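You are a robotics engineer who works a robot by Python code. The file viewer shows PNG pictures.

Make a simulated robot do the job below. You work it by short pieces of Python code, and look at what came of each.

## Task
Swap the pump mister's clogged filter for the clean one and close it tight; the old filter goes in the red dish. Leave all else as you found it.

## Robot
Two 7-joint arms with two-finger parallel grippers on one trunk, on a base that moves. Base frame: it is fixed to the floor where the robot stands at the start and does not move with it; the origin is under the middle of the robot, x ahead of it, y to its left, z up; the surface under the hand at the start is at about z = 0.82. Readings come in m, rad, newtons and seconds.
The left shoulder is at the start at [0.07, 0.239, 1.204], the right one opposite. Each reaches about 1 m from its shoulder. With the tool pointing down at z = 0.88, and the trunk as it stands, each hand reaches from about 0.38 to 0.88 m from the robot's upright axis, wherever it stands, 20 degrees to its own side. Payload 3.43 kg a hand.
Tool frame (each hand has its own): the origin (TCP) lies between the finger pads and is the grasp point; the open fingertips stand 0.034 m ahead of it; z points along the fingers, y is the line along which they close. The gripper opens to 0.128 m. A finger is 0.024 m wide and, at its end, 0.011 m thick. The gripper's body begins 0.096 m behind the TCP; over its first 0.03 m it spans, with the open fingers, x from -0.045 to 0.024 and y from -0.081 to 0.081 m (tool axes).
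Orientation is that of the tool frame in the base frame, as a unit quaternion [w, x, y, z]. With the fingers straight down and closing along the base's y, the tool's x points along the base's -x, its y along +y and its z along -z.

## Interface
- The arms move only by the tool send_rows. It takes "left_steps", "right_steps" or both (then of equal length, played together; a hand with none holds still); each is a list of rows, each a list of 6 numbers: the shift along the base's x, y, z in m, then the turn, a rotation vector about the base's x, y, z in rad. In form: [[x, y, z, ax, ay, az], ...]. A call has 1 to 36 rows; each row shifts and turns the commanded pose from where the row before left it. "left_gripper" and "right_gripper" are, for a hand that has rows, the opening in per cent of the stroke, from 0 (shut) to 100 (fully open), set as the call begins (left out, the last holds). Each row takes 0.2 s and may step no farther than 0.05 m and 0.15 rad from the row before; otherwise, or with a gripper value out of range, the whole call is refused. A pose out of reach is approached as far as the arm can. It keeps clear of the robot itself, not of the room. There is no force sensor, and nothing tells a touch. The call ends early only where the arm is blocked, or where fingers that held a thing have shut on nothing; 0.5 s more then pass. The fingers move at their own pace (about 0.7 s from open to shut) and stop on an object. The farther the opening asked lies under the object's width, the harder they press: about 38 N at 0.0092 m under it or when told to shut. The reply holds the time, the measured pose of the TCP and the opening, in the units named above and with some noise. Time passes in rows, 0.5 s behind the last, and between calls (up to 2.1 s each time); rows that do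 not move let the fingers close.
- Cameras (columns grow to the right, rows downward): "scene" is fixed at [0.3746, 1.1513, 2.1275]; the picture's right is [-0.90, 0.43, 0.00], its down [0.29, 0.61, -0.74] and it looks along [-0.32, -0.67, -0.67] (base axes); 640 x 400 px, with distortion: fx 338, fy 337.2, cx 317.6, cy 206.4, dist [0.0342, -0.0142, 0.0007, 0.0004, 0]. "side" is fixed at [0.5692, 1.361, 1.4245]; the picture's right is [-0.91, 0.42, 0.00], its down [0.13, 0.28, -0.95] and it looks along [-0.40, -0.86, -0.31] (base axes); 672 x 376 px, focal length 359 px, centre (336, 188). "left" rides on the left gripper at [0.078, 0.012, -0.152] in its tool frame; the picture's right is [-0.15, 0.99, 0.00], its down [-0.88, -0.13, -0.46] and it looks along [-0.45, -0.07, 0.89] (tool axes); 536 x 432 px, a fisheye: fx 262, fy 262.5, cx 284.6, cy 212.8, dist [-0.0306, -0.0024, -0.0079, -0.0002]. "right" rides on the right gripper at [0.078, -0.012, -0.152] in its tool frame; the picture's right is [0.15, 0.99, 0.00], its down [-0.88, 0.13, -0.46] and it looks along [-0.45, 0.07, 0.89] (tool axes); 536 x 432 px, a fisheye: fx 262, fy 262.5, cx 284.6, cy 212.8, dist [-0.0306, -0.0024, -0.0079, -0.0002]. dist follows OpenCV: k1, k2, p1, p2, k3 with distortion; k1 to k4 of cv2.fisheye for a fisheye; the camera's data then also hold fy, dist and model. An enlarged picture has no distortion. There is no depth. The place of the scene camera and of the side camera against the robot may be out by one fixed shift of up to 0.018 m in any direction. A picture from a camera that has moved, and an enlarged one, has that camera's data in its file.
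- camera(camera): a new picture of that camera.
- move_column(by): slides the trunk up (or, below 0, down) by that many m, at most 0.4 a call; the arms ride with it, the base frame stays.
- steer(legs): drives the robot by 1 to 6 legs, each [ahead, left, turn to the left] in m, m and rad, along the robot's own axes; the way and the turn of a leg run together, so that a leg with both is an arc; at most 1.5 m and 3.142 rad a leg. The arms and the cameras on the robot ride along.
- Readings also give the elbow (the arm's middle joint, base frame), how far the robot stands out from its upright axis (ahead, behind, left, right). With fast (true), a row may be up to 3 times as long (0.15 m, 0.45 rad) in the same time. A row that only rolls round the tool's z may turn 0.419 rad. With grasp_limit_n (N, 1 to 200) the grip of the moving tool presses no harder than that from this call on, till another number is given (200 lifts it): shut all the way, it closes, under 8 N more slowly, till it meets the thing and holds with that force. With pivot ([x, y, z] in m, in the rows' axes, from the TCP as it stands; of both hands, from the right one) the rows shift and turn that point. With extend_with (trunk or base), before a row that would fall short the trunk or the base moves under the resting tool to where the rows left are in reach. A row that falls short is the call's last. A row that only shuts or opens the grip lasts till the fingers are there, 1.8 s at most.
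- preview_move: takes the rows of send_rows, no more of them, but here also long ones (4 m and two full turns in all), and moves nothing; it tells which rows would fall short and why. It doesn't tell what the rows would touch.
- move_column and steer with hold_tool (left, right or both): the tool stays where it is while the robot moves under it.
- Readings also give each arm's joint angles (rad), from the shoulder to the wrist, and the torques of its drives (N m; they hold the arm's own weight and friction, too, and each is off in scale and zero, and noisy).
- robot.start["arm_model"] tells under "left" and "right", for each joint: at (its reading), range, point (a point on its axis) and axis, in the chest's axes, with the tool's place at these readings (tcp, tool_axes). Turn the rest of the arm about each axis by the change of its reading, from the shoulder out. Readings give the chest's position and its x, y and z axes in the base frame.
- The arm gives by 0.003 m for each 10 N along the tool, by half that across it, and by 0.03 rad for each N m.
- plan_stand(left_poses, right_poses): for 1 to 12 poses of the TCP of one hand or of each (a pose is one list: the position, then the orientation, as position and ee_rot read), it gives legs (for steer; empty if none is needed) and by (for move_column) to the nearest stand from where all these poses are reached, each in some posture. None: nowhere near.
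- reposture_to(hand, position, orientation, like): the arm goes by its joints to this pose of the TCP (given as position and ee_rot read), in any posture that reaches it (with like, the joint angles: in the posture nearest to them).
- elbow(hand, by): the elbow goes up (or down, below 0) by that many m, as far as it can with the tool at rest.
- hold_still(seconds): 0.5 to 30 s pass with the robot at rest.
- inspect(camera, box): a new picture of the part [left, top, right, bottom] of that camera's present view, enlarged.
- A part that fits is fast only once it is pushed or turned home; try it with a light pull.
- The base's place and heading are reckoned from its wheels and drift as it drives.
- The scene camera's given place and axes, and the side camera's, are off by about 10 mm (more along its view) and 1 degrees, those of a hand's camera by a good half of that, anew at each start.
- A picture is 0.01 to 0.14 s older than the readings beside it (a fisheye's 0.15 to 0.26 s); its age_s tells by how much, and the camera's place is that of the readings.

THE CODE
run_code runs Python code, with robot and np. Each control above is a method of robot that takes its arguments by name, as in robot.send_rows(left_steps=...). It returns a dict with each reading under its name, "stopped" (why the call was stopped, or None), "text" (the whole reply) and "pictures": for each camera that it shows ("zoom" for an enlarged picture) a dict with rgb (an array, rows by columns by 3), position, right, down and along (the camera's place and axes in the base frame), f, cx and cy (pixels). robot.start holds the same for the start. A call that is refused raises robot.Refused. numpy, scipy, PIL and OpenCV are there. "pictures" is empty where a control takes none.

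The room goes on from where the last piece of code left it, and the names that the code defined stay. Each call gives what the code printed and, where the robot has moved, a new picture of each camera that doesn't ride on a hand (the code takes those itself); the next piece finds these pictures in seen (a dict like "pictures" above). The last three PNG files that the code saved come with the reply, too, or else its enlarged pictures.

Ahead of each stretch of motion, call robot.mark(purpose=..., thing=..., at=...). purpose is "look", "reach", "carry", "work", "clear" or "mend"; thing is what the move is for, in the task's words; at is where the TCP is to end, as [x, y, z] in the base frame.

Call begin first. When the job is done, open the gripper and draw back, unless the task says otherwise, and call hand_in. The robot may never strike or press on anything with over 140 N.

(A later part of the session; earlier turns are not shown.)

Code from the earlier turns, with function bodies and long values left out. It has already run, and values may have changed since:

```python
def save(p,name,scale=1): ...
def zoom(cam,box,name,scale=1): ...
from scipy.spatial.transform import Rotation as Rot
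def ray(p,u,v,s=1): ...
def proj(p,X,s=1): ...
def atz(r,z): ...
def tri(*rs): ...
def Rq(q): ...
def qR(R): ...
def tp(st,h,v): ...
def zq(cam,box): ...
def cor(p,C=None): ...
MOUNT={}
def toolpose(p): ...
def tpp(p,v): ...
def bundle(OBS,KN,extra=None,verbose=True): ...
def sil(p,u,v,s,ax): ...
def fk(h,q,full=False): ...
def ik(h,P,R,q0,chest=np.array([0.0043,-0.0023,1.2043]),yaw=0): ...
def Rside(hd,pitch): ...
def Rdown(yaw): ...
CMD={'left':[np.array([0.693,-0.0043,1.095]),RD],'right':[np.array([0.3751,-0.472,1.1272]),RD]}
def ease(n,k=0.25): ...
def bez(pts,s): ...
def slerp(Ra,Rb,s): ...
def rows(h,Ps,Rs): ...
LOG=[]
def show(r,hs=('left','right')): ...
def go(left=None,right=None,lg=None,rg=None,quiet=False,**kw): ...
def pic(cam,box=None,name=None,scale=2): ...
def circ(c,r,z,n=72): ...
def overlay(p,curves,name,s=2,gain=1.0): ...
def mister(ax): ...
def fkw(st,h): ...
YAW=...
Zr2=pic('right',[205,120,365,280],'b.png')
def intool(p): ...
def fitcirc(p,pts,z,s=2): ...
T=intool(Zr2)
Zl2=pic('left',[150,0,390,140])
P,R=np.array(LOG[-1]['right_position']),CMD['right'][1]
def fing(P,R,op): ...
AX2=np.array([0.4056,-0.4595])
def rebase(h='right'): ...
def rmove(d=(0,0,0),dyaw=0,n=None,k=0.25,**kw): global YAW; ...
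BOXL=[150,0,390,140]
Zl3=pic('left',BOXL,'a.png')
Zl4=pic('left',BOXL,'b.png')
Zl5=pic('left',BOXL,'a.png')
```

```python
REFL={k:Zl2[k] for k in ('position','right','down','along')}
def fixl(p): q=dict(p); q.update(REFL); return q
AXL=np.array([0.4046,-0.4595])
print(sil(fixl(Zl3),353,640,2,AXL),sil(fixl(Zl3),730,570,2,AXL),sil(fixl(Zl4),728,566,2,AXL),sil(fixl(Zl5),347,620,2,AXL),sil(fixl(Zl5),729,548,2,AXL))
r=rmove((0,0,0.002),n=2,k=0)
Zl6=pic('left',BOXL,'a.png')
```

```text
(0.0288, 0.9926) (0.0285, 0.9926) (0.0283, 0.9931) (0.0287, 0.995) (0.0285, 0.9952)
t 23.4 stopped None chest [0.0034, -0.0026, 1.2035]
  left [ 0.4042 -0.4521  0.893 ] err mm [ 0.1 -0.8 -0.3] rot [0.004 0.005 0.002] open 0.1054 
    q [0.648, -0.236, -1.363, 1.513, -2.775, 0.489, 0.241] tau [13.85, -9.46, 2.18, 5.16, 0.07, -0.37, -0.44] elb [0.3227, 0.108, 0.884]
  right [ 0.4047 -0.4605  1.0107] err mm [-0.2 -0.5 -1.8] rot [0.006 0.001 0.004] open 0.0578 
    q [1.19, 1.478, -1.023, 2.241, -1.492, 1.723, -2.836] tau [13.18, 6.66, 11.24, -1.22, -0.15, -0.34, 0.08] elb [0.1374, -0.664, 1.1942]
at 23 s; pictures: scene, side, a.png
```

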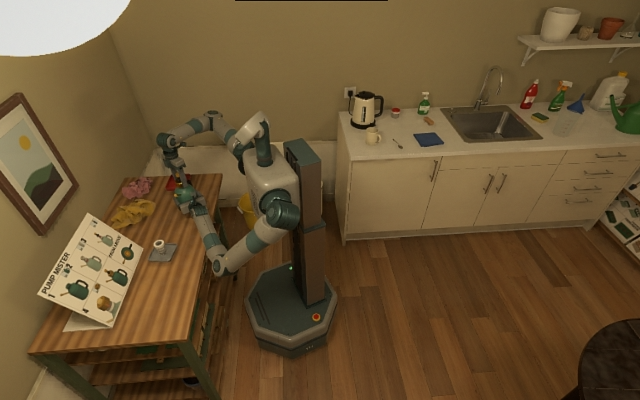

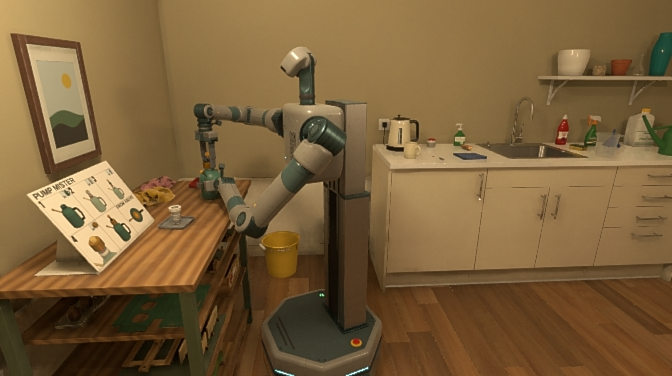

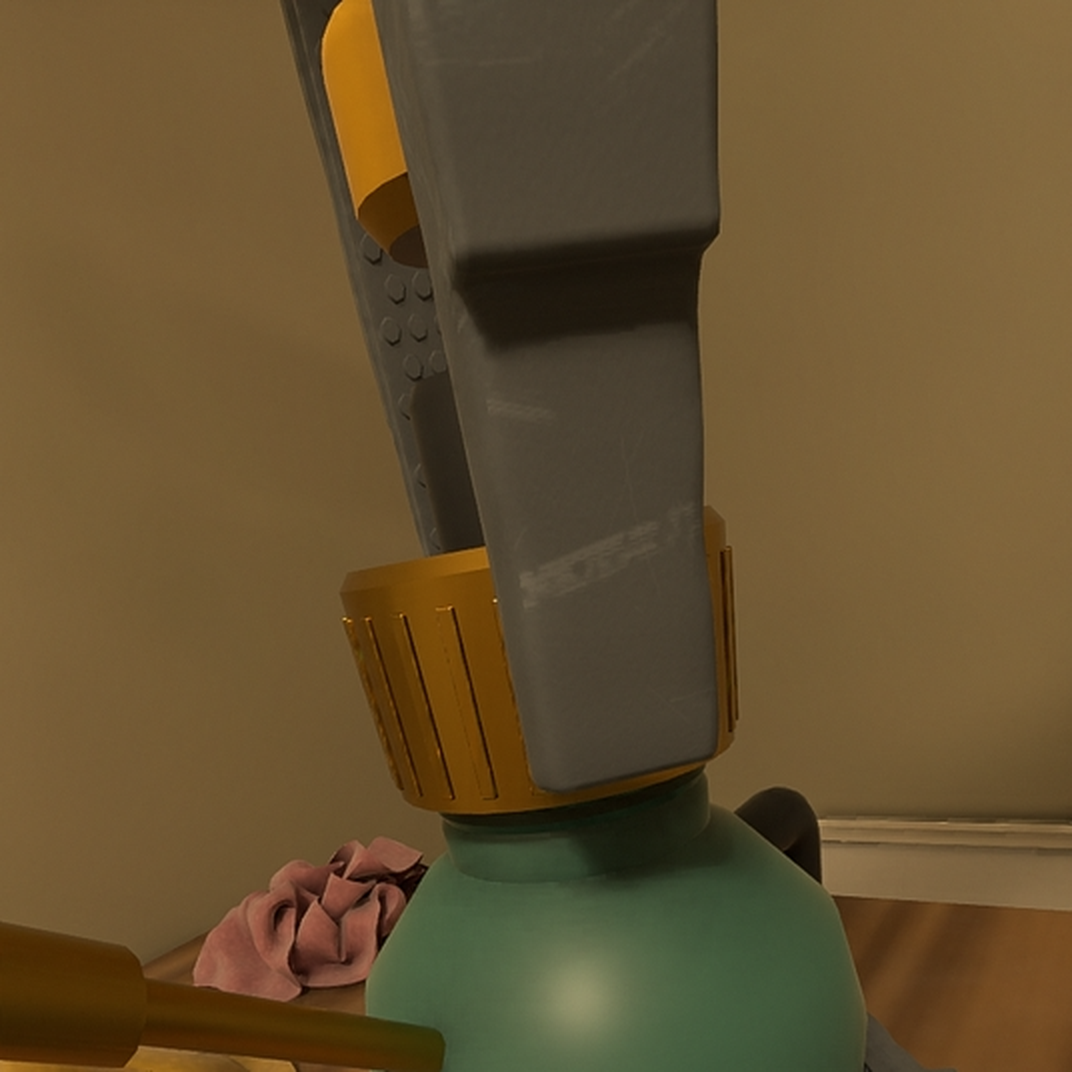

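```python
def roll(dyaw,**kw):
    n=int(np.ceil(abs(dyaw)/0.41/0.87))
    return rmove((0,0,0),dyaw,n=n,k=0.13,**kw)
robot.mark(purpose='work',thing="pump mister's collar",at=[0.4049,-0.460,1.013])
rmove((0,0,-0.003),n=2,k=0,rg=58,quiet=True)
r=roll(-5.55)
Zr7=pic('right',[205,120,365,280],'b.png'); Zl7=pic('left',BOXL,'a.png')
```

```text
t 27.8 stopped None chest [0.0033, -0.0031, 1.205]
  left [ 0.4041 -0.4517  0.8929] err mm [ 0.  -0.4 -0.4] rot [ 0.002  0.002 -0.001] open 0.1054 
    q [0.649, -0.234, -1.367, 1.51, -2.772, 0.482, 0.239] tau [16.84, -8.9, 4.59, 4.48, -0.53, -0.53, -0.11] elb [0.3222, 0.1087, 0.8847]
  right [ 0.4049 -0.461   1.0092] err mm [ 0.  -1.  -0.3] rot [ 0.001 -0.002  0.001] open 0.0739 
    q [1.176, 1.478, -1.014, 2.243, -1.499, 1.719, 2.717] tau [10.33, 7.91, 9.02, -0.5, 0.08, 0.08, 0.06] elb [0.1378, -0.6634, 1.1964]
at 28 s; pictures: scene, side, b.png, a.png
```

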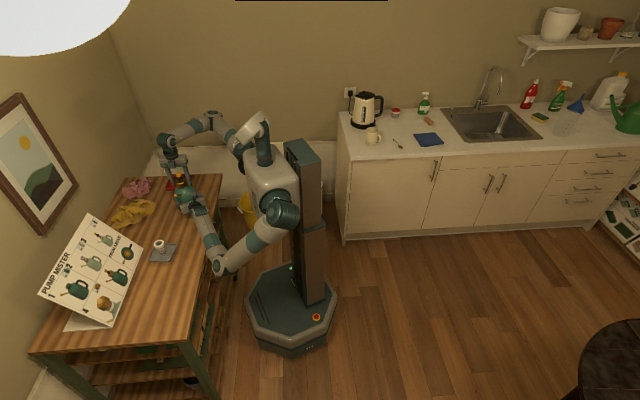

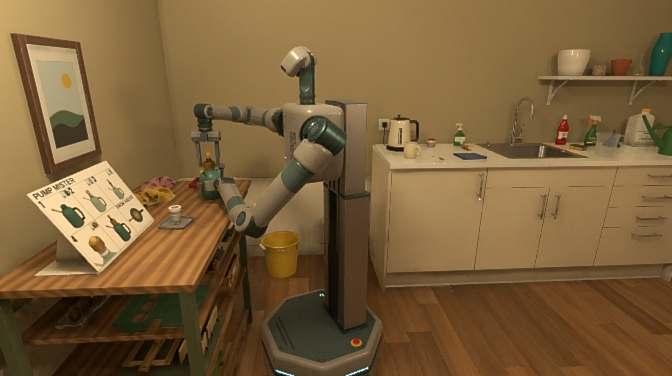

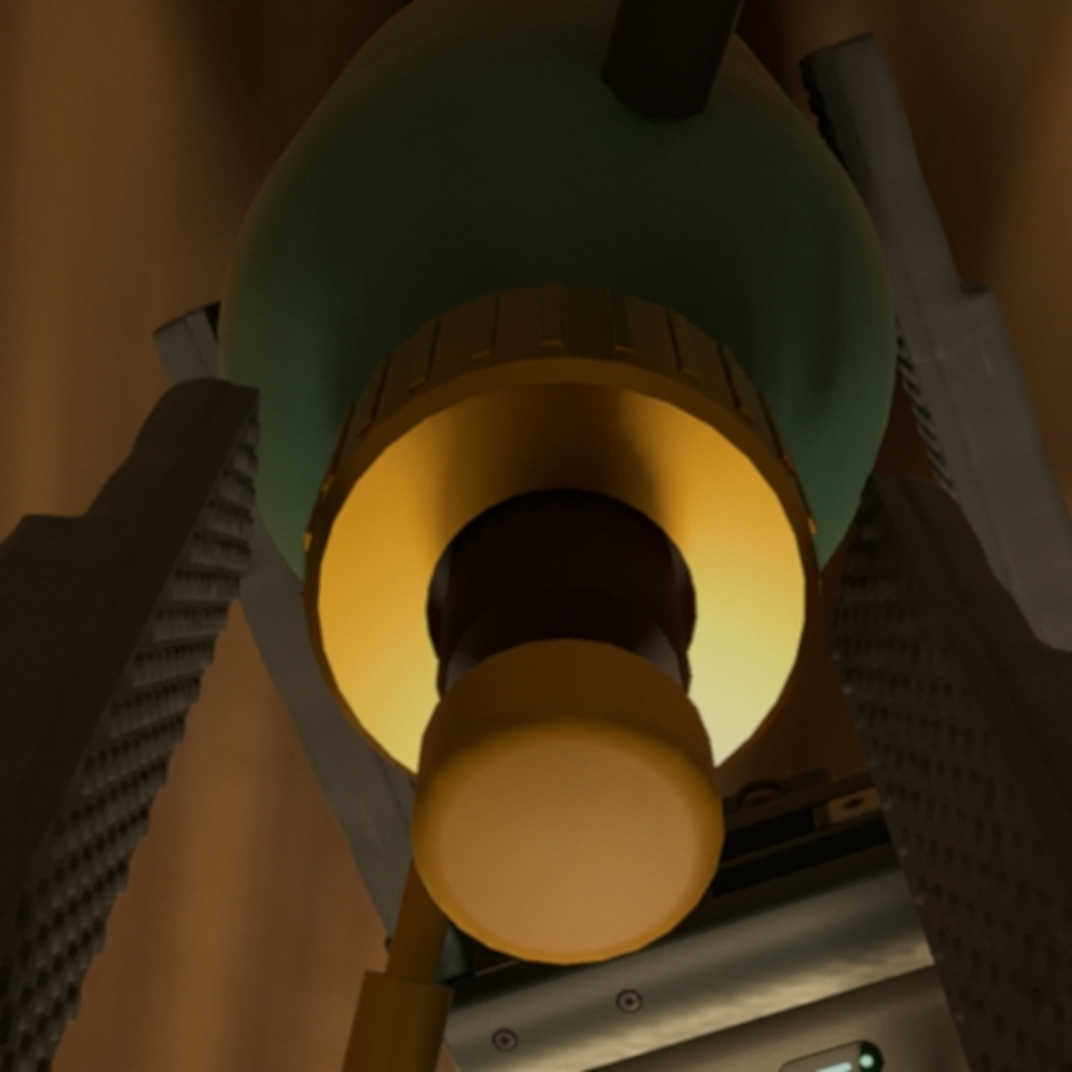

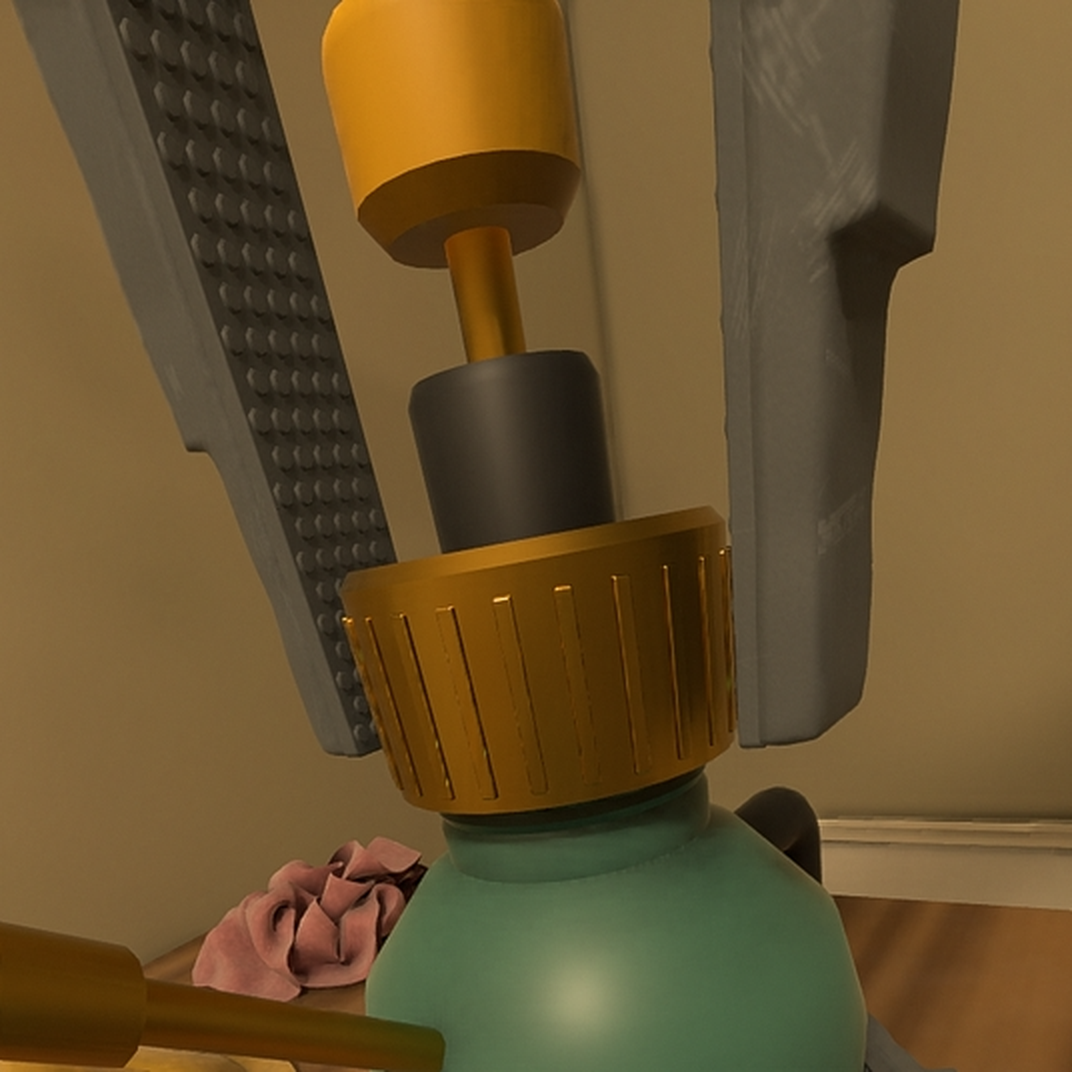

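```python
rmove(n=1,rg=0,quiet=True)
r=rmove((0,0,0.0013+0.003),2.75,n=21,k=0.08)
Zl8=pic('left',BOXL,'a.png')
```

```text
t 33.4 stopped None chest [0.0052, -0.0032, 1.2053]
  left [ 0.4044 -0.4519  0.893 ] err mm [ 0.3 -0.6 -0.3] rot [ 0.003  0.001 -0.   ] open 0.1054 
    q [0.648, -0.234, -1.367, 1.513, -2.777, 0.487, 0.239] tau [14.85, -7.48, 4.54, 4.02, -0.54, -0.27, -0.26] elb [0.3238, 0.1086, 0.8856]
  right [ 0.4061 -0.4598  1.0113] err mm [ 1.2  0.2 -2.5] rot [-0.001 -0.003 -0.003] open 0.0565 
    q [1.093, 1.468, -0.915, 2.246, -1.501, 1.738, -0.021] tau [13.38, 9.53, 10.74, -0.21, 0.34, 0.34, -0.05] elb [0.1404, -0.662, 1.1899]
at 33 s; pictures: scene, side, a.png
```

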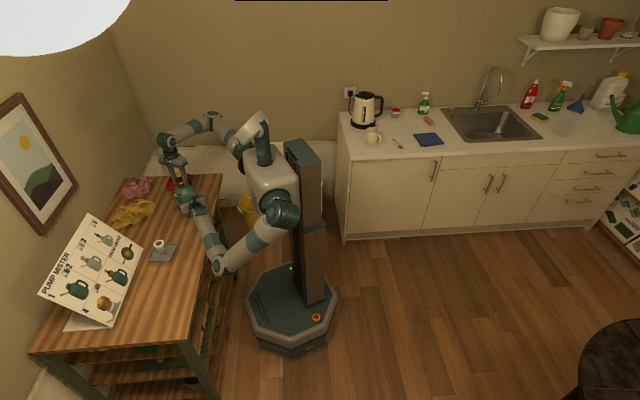

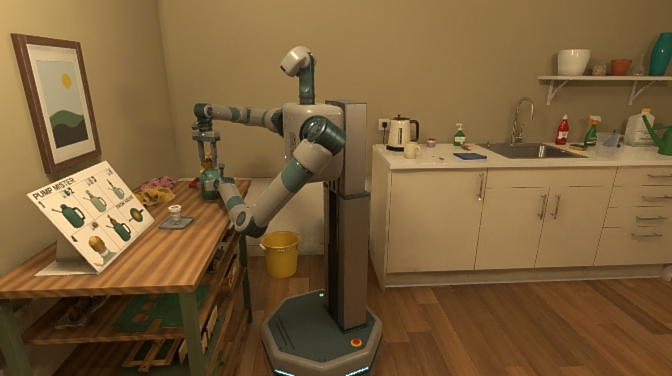

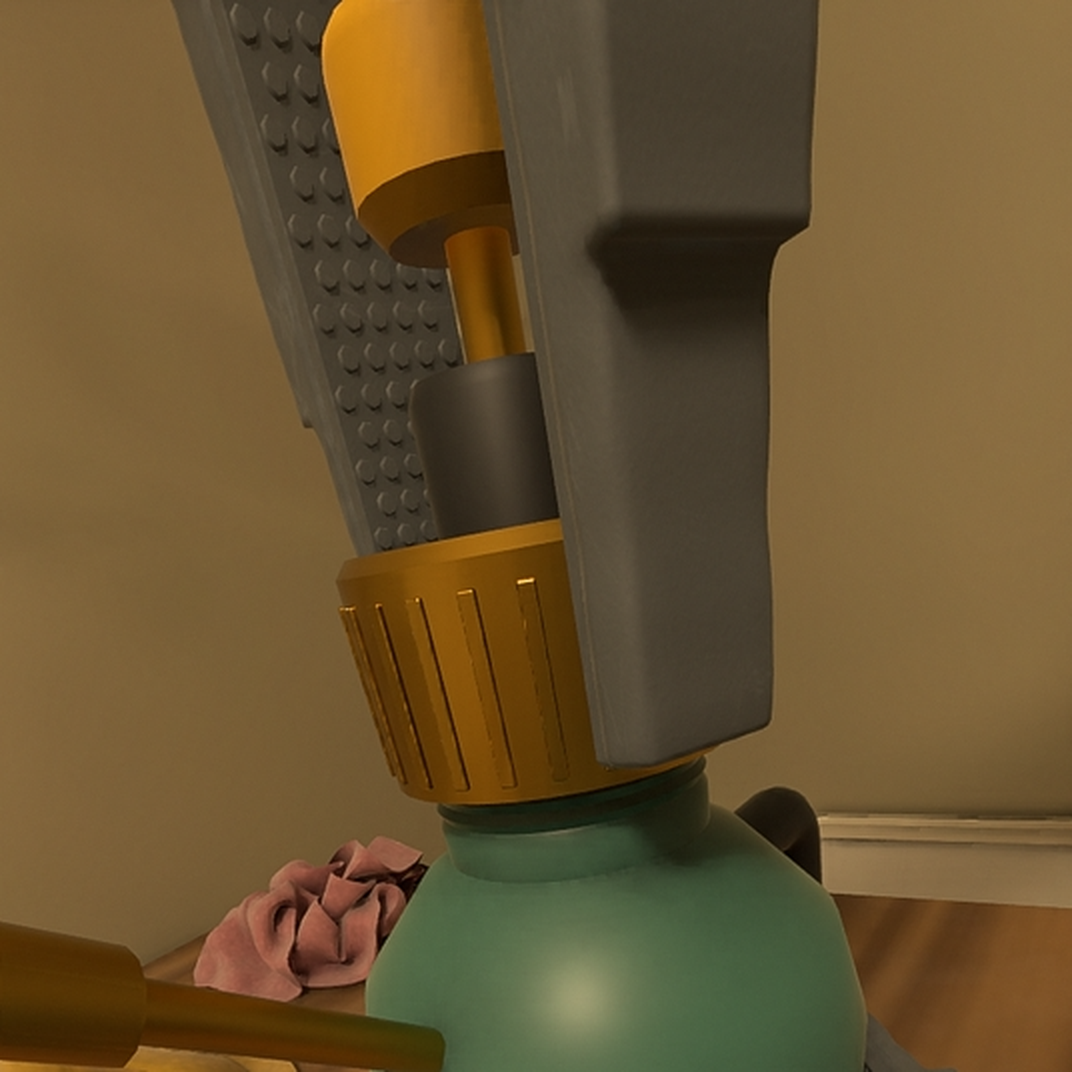

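```python
r=rmove((0,0,0.0007),1.45,n=11,k=0.08)
Zl9=pic('left',BOXL,'a.png')
```

```text
t 36.3 stopped None chest [0.0049, -0.003, 1.2053]
  left [ 0.4051 -0.4526  0.8924] err mm [ 1.  -1.3 -0.9] rot [0.006 0.005 0.   ] open 0.1054 
    q [0.651, -0.236, -1.367, 1.511, -2.772, 0.487, 0.241] tau [16.06, -8.32, 3.03, 4.85, -0.48, -0.22, -0.36] elb [0.3216, 0.108, 0.8871]
  right [ 0.4068 -0.4609  1.0124] err mm [ 1.9 -0.9 -2.1] rot [0.004 0.003 0.   ] open 0.0565 
    q [1.129, 1.47, -0.953, 2.239, -1.494, 1.735, -1.48] tau [12.18, 9.84, 10.57, -1.47, -0.45, 0.03, 0.04] elb [0.1376, -0.6614, 1.1912]
at 36 s; pictures: scene, side, a.png
```

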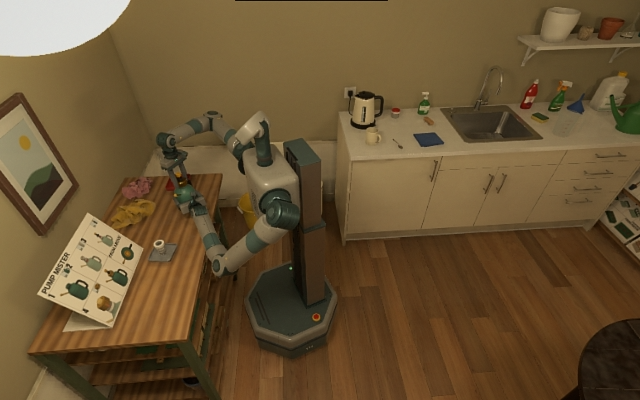

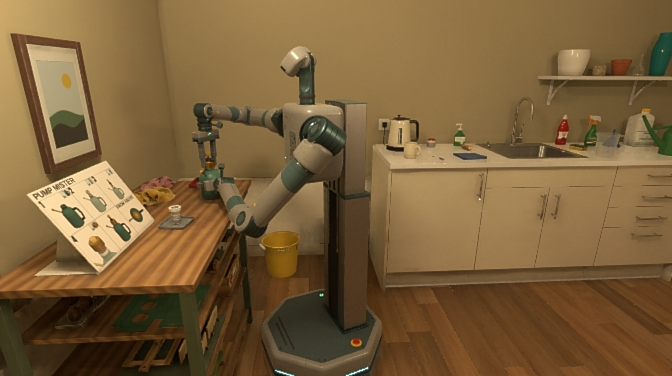

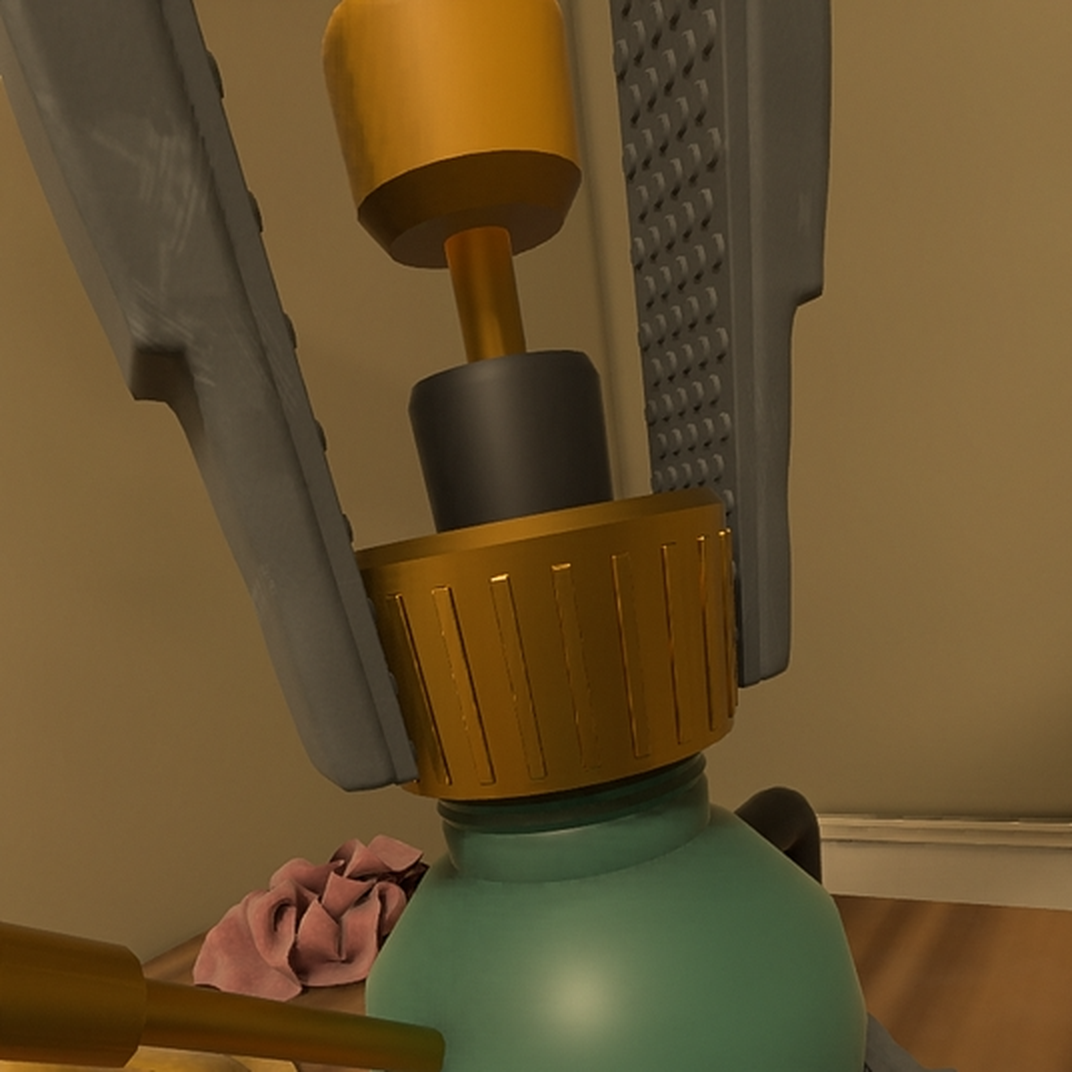

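```python
print(sil(fixl(Zl9),728,530,2,AXL))
r=rmove((0,0,0.0007),1.38,n=11,k=0.08)
Zl10=pic('left',BOXL,'a.png')
```

```text
(0.0285, 0.9972)
t 39.0 stopped None chest [0.005, -0.0032, 1.2052]
  left [ 0.4055 -0.4522  0.8923] err mm [ 1.4 -0.9 -1. ] rot [0.002 0.007 0.002] open 0.1054 
    q [0.649, -0.234, -1.365, 1.511, -2.772, 0.483, 0.241] tau [13.16, -9.67, 2.59, 4.45, -0.18, -0.43, -0.48] elb [0.3244, 0.1099, 0.8852]
  right [ 0.4057 -0.4604  1.0137] err mm [ 0.8 -0.4 -1.5] rot [-0.     0.002  0.001] open 0.0565 
    q [1.087, 1.464, -0.904, 2.241, -1.497, 1.749, -2.854] tau [13.15, 9.19, 11.47, -1.06, -0.2, -0.49, -0.02] elb [0.1411, -0.6617, 1.191]
at 39 s; pictures: scene, side, a.png
```

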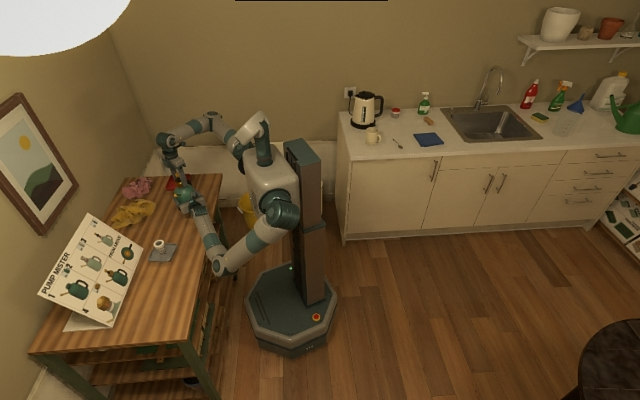

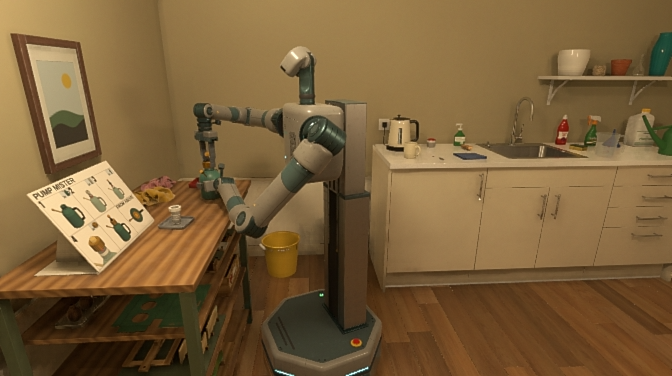

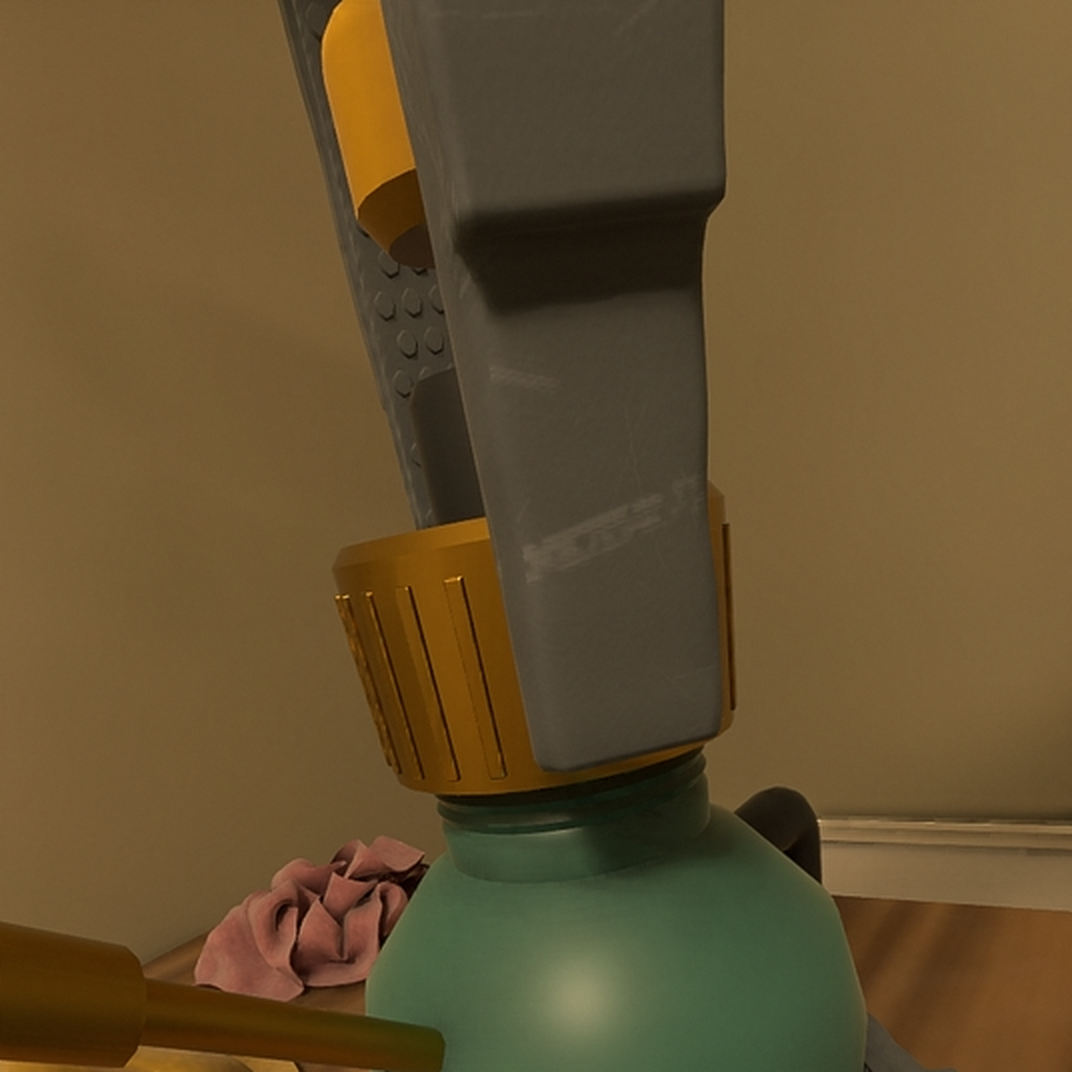

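```python
print(sil(fixl(Zl10),728,525,2,AXL))
rmove((0,0,-0.003),n=2,k=0,rg=58,quiet=True)
r=roll(-5.58)
Zr11=pic('right',[205,120,365,280],'b.png')
rmove(n=1,rg=0,quiet=True)
r=rmove((0,0,0.0009+0.003),1.8,n=14,k=0.08)
Zl11=pic('left',BOXL,'a.png')
```

```text
(0.0285, 0.9978)
t 43.5 stopped None chest [0.0027, -0.0041, 1.2069]
  left [ 0.4056 -0.4517  0.892 ] err mm [ 1.5 -0.4 -1.3] rot [0.003 0.003 0.002] open 0.1054 
    q [0.648, -0.236, -1.367, 1.511, -2.775, 0.483, 0.239] tau [13.75, -9.95, 2.75, 6.03, -0.09, -0.53, -0.38] elb [0.3202, 0.1088, 0.8846]
  right [ 0.4064 -0.4608  1.0132] err mm [ 1.5 -0.8  1. ] rot [ 0.001 -0.002  0.001] open 0.0739 
    q [1.108, 1.468, -0.929, 2.239, -1.496, 1.74, 2.719] tau [10.14, 8.18, 8.71, -0.72, 0.09, 0.03, 0.06] elb [0.1401, -0.6637, 1.1926]
t 47.8 stopped None chest [0.0034, -0.0037, 1.2076]
  left [ 0.4055 -0.4521  0.8921] err mm [ 1.4 -0.8 -1.2] rot [0.006 0.004 0.003] open 0.1054 
    q [0.644, -0.236, -1.367, 1.506, -2.777, 0.482, 0.239] tau [14.53, -9.78, 3.76, 4.88, -0.4, -0.42, -0.27] elb [0.3187, 0.1098, 0.8875]
  right [ 0.4058 -0.4606  1.0142] err mm [ 0.9 -0.6 -1.9] rot [ 0.     0.004 -0.002] open 0.058 
    q [1.084, 1.464, -0.904, 2.239, -1.497, 1.745, 0.925] tau [11.77, 10.63, 10.28, -1.18, -0.39, 0.07, -0.01] elb [0.1404, -0.6604, 1.1967]
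at 48 s; pictures: scene, side, b.png, a.png
```

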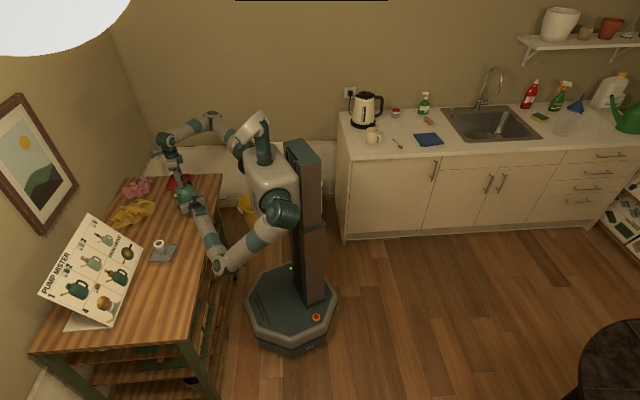

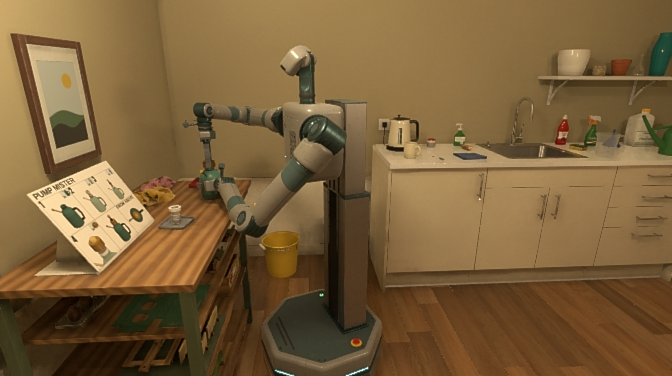

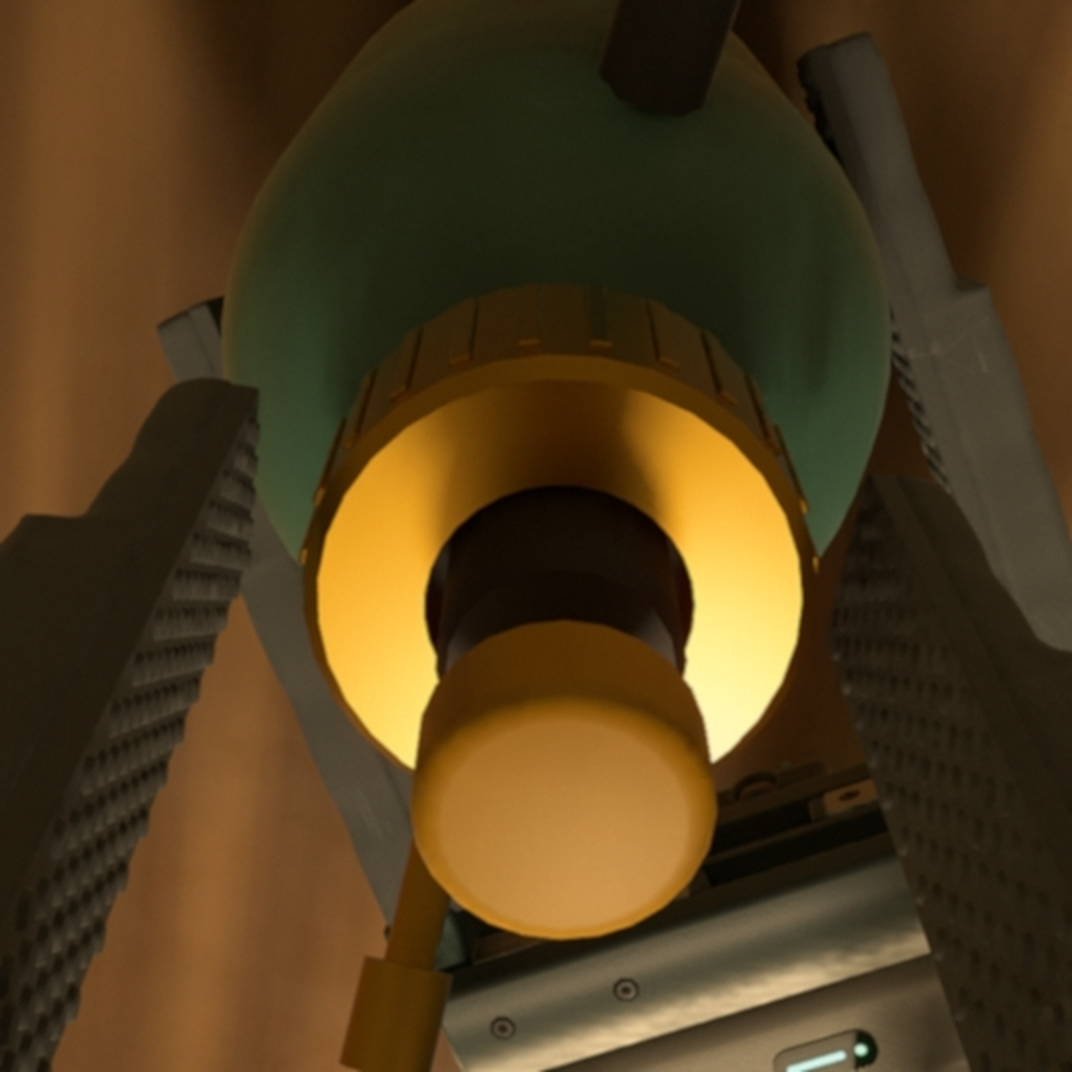

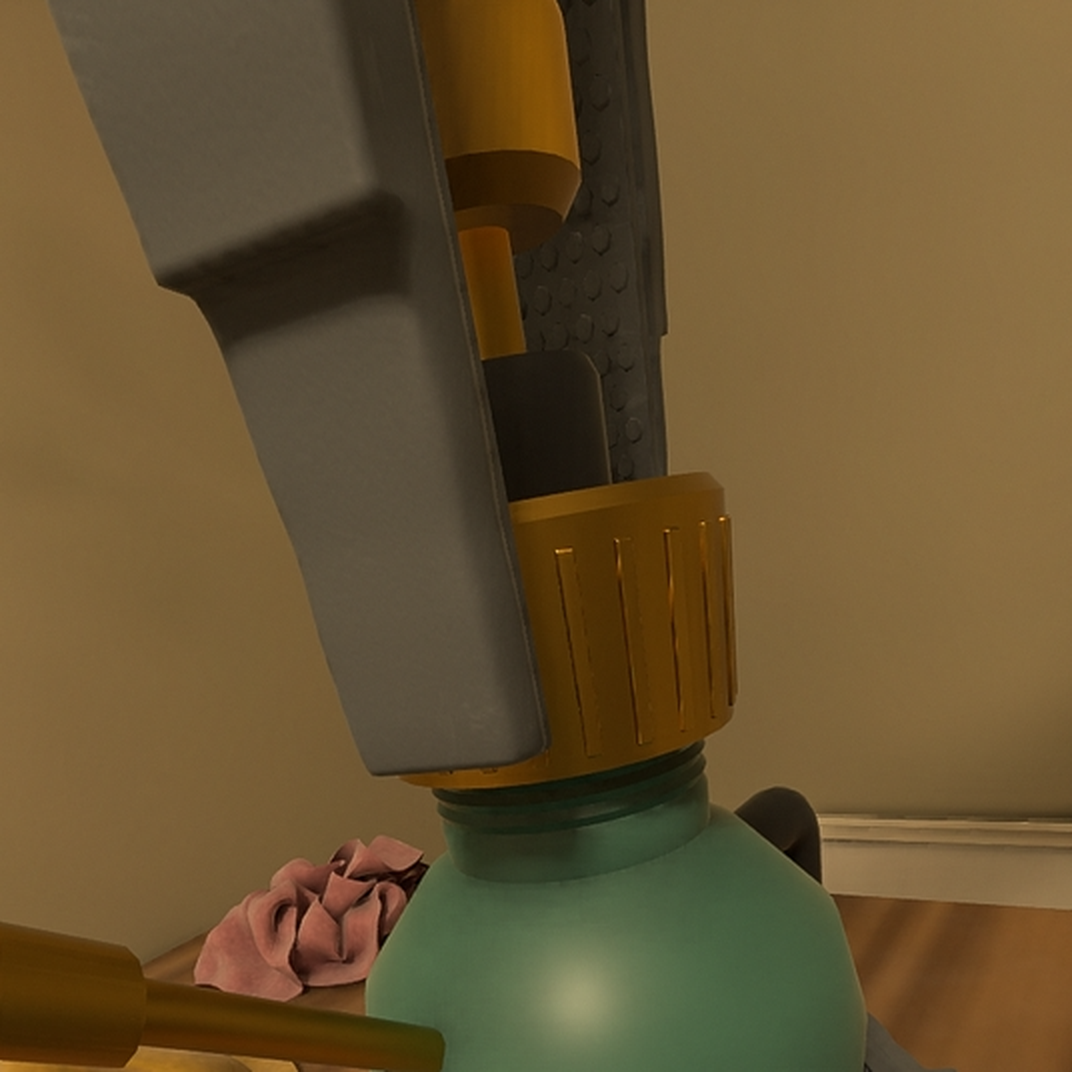

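```python
print(sil(fixl(Zl11),727,517,2,AXL))
r=rmove((0,0,0.0012),1.9,n=15,k=0.08)
Zl12=pic('left',BOXL,'a.png')
```

```text
(0.0284, 0.9987)
t 51.2 stopped None chest [0.0029, -0.0031, 1.2074]
  left [ 0.4057 -0.4521  0.8922] err mm [ 1.6 -0.8 -1.1] rot [0.002 0.007 0.002] open 0.1054 
    q [0.648, -0.236, -1.367, 1.51, -2.775, 0.483, 0.241] tau [14.07, -10.38, 2.54, 4.59, -0.37, -0.13, -0.26] elb [0.319, 0.1074, 0.8846]
  right [ 0.4071 -0.4614  1.0154] err mm [ 2.2 -1.4 -1.9] rot [-0.002  0.001 -0.002] open 0.058 
    q [1.136, 1.466, -0.955, 2.241, -1.492, 1.744, -0.974] tau [11.95, 7.87, 10.8, -1.44, -0.32, -0.36, -0.03] elb [0.1424, -0.6624, 1.1938]
at 51 s; pictures: scene, side, a.png
```

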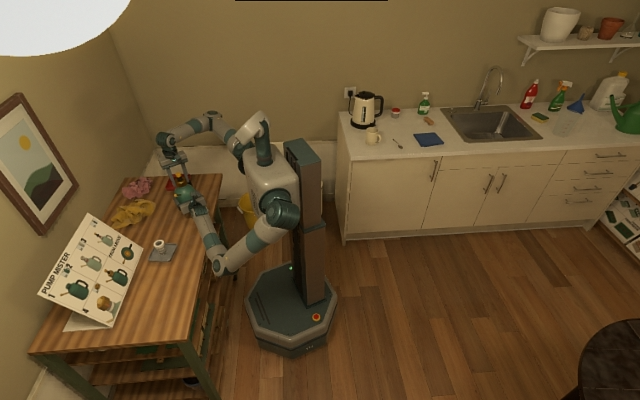

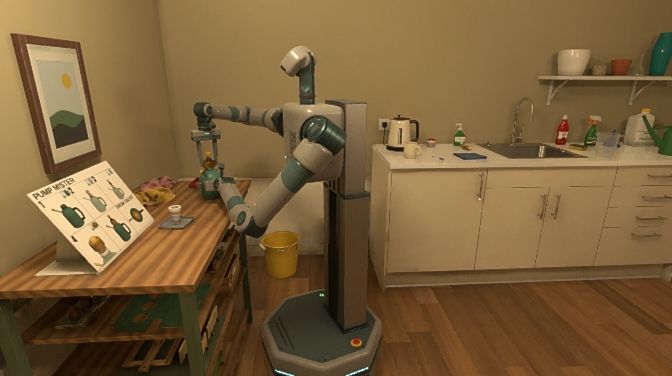

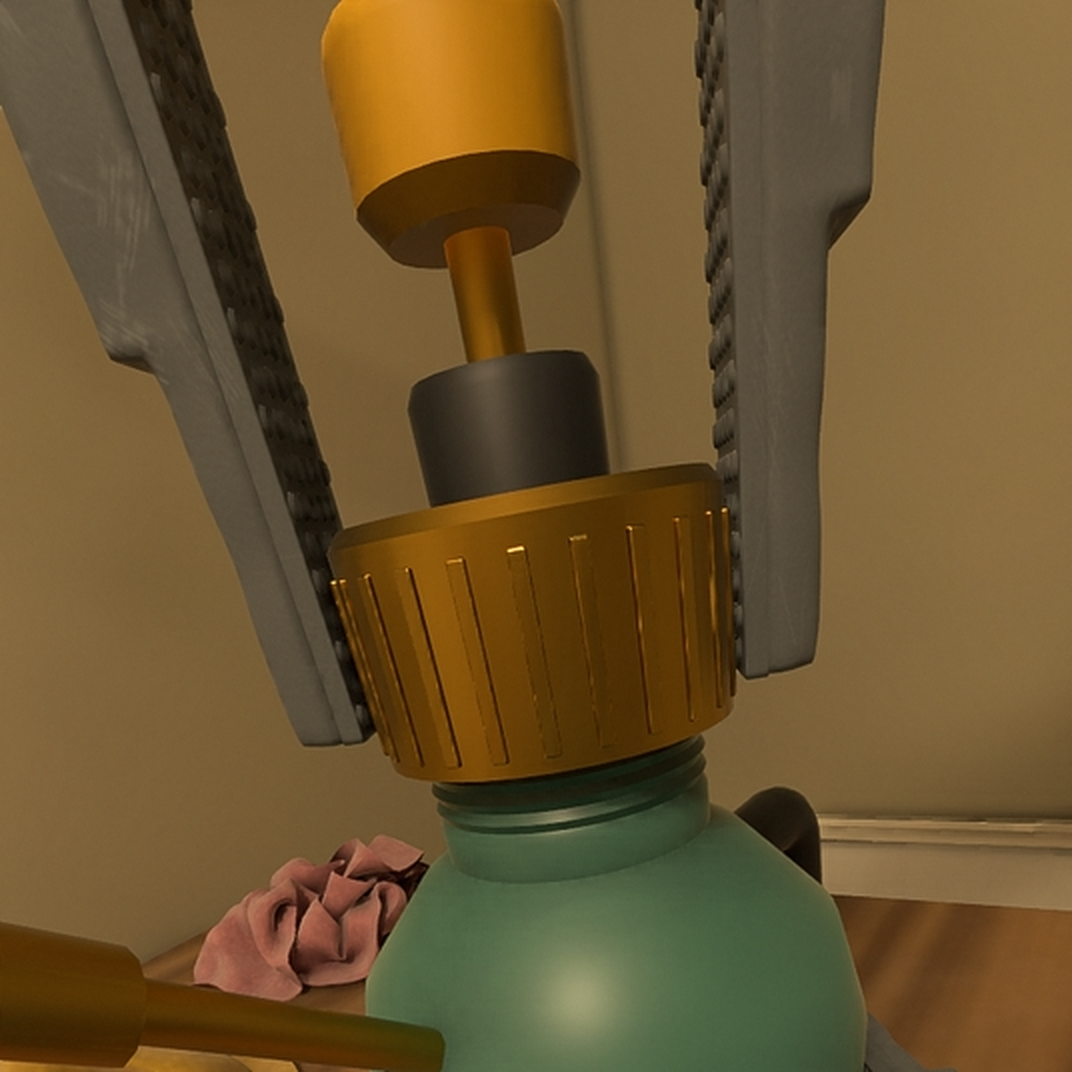

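```python
print(sil(fixl(Zl12),727,509,2,AXL),sil(fixl(Zl12),333,581,2,AXL))
r=rmove((0,0,0.001),1.88,n=15,k=0.08)
Zl13=pic('left',BOXL,'a.png')
```

```text
(0.0285, 0.9995) (0.029, 0.9996)
t 54.6 stopped None chest [0.0033, -0.0033, 1.2073]
  left [ 0.4054 -0.4522  0.892 ] err mm [ 1.3 -0.9 -1.3] rot [0.005 0.001 0.002] open 0.1054 
    q [0.646, -0.236, -1.367, 1.511, -2.779, 0.483, 0.239] tau [15.33, -9.03, 3.3, 4.03, -0.28, -0.36, -0.16] elb [0.3234, 0.1089, 0.8836]
  right [ 0.4053 -0.4603  1.0159] err mm [ 0.4 -0.3 -2.4] rot [ 0.004  0.001 -0.002] open 0.058 
    q [1.077, 1.47, -0.887, 2.243, -1.491, 1.747, -2.855] tau [13.23, 10.24, 11.28, -0.97, -0.15, 0.32, -0.06] elb [0.1394, -0.664, 1.1927]
at 55 s; pictures: scene, side, a.png
```

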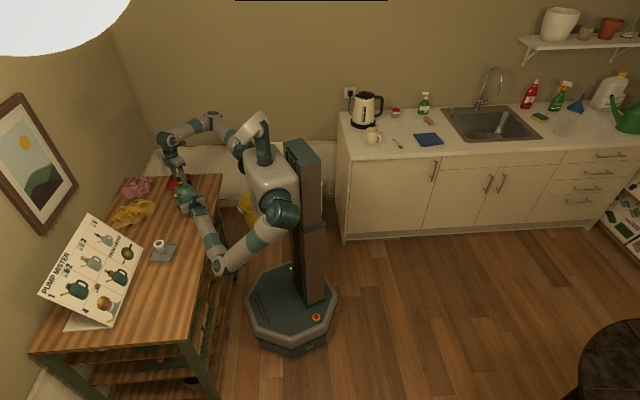

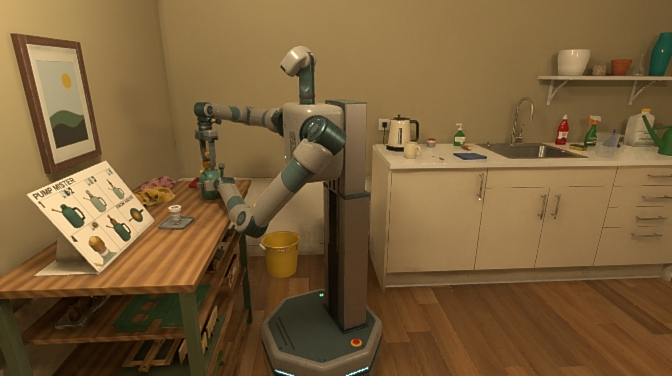

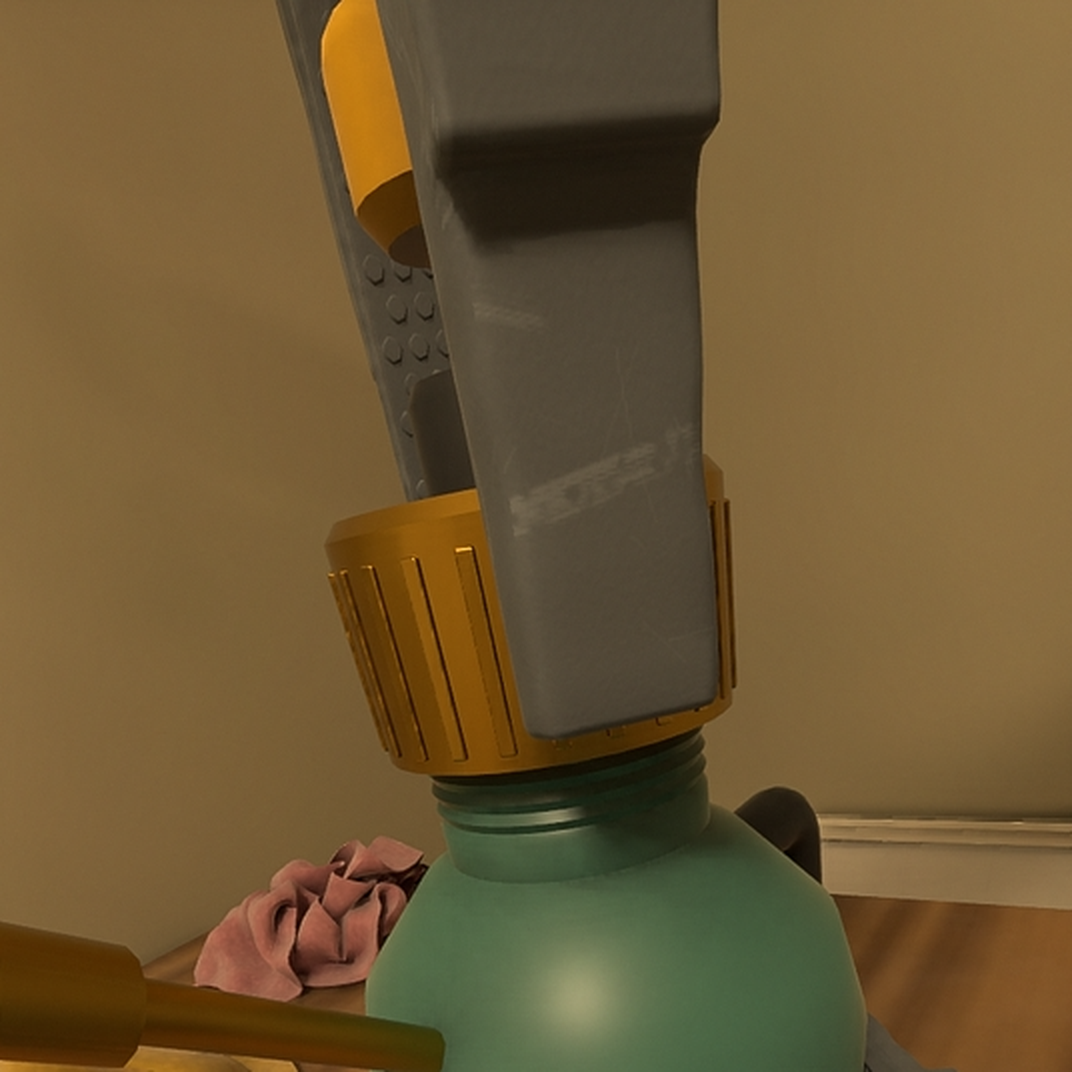

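```python
rmove((0,0,-0.0036),n=2,k=0,rg=58,quiet=True)
r=roll(-5.58)
rmove(n=1,rg=0,quiet=True)
r=rmove((0,0,0.0012+0.003),2.6,n=20,k=0.08)
Zl14=pic('left',BOXL,'a.png'); Zr14=pic('right',[205,120,365,280],'b.png')
```

```text
t 59.1 stopped None chest [0.0028, -0.0027, 1.2069]
  left [ 0.4038 -0.4508  0.8922] err mm [-0.3  0.5 -1.1] rot [0.003 0.003 0.002] open 0.1054 
    q [0.648, -0.234, -1.367, 1.51, -2.775, 0.482, 0.239] tau [16.33, -9.35, 3.87, 5.31, -0.26, -0.76, -0.45] elb [0.3241, 0.1085, 0.8856]
  right [ 0.4056 -0.4609  1.0171] err mm [ 0.7 -0.9  2.4] rot [-0.003 -0.002  0.001] open 0.0738 
    q [1.103, 1.464, -0.915, 2.243, -1.496, 1.751, 2.724] tau [9.97, 9.06, 8.53, -0.81, 0.08, -0.08, 0.03] elb [0.1416, -0.6615, 1.1913]
t 64.5 stopped None chest [0.0035, -0.0041, 1.2066]
  left [ 0.404  -0.451   0.8922] err mm [-0.1  0.3 -1.1] rot [0.003 0.003 0.002] open 0.1054 
    q [0.646, -0.234, -1.367, 1.51, -2.777, 0.48, 0.239] tau [14.75, -8.96, 3.2, 4.67, -0.28, -0.79, -0.43] elb [0.319, 0.1083, 0.8897]
  right [ 0.4063 -0.4606  1.0183] err mm [ 1.4 -0.6 -0.6] rot [ 0.003 -0.001  0.004] open 0.0573 
    q [1.08, 1.468, -0.885, 2.241, -1.489, 1.752, 0.119] tau [10.31, 9.61, 8.57, -0.53, 0.03, -0.13, -0.04] elb [0.1435, -0.6625, 1.1931]
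at 64 s; pictures: scene, side, a.png, b.png
```

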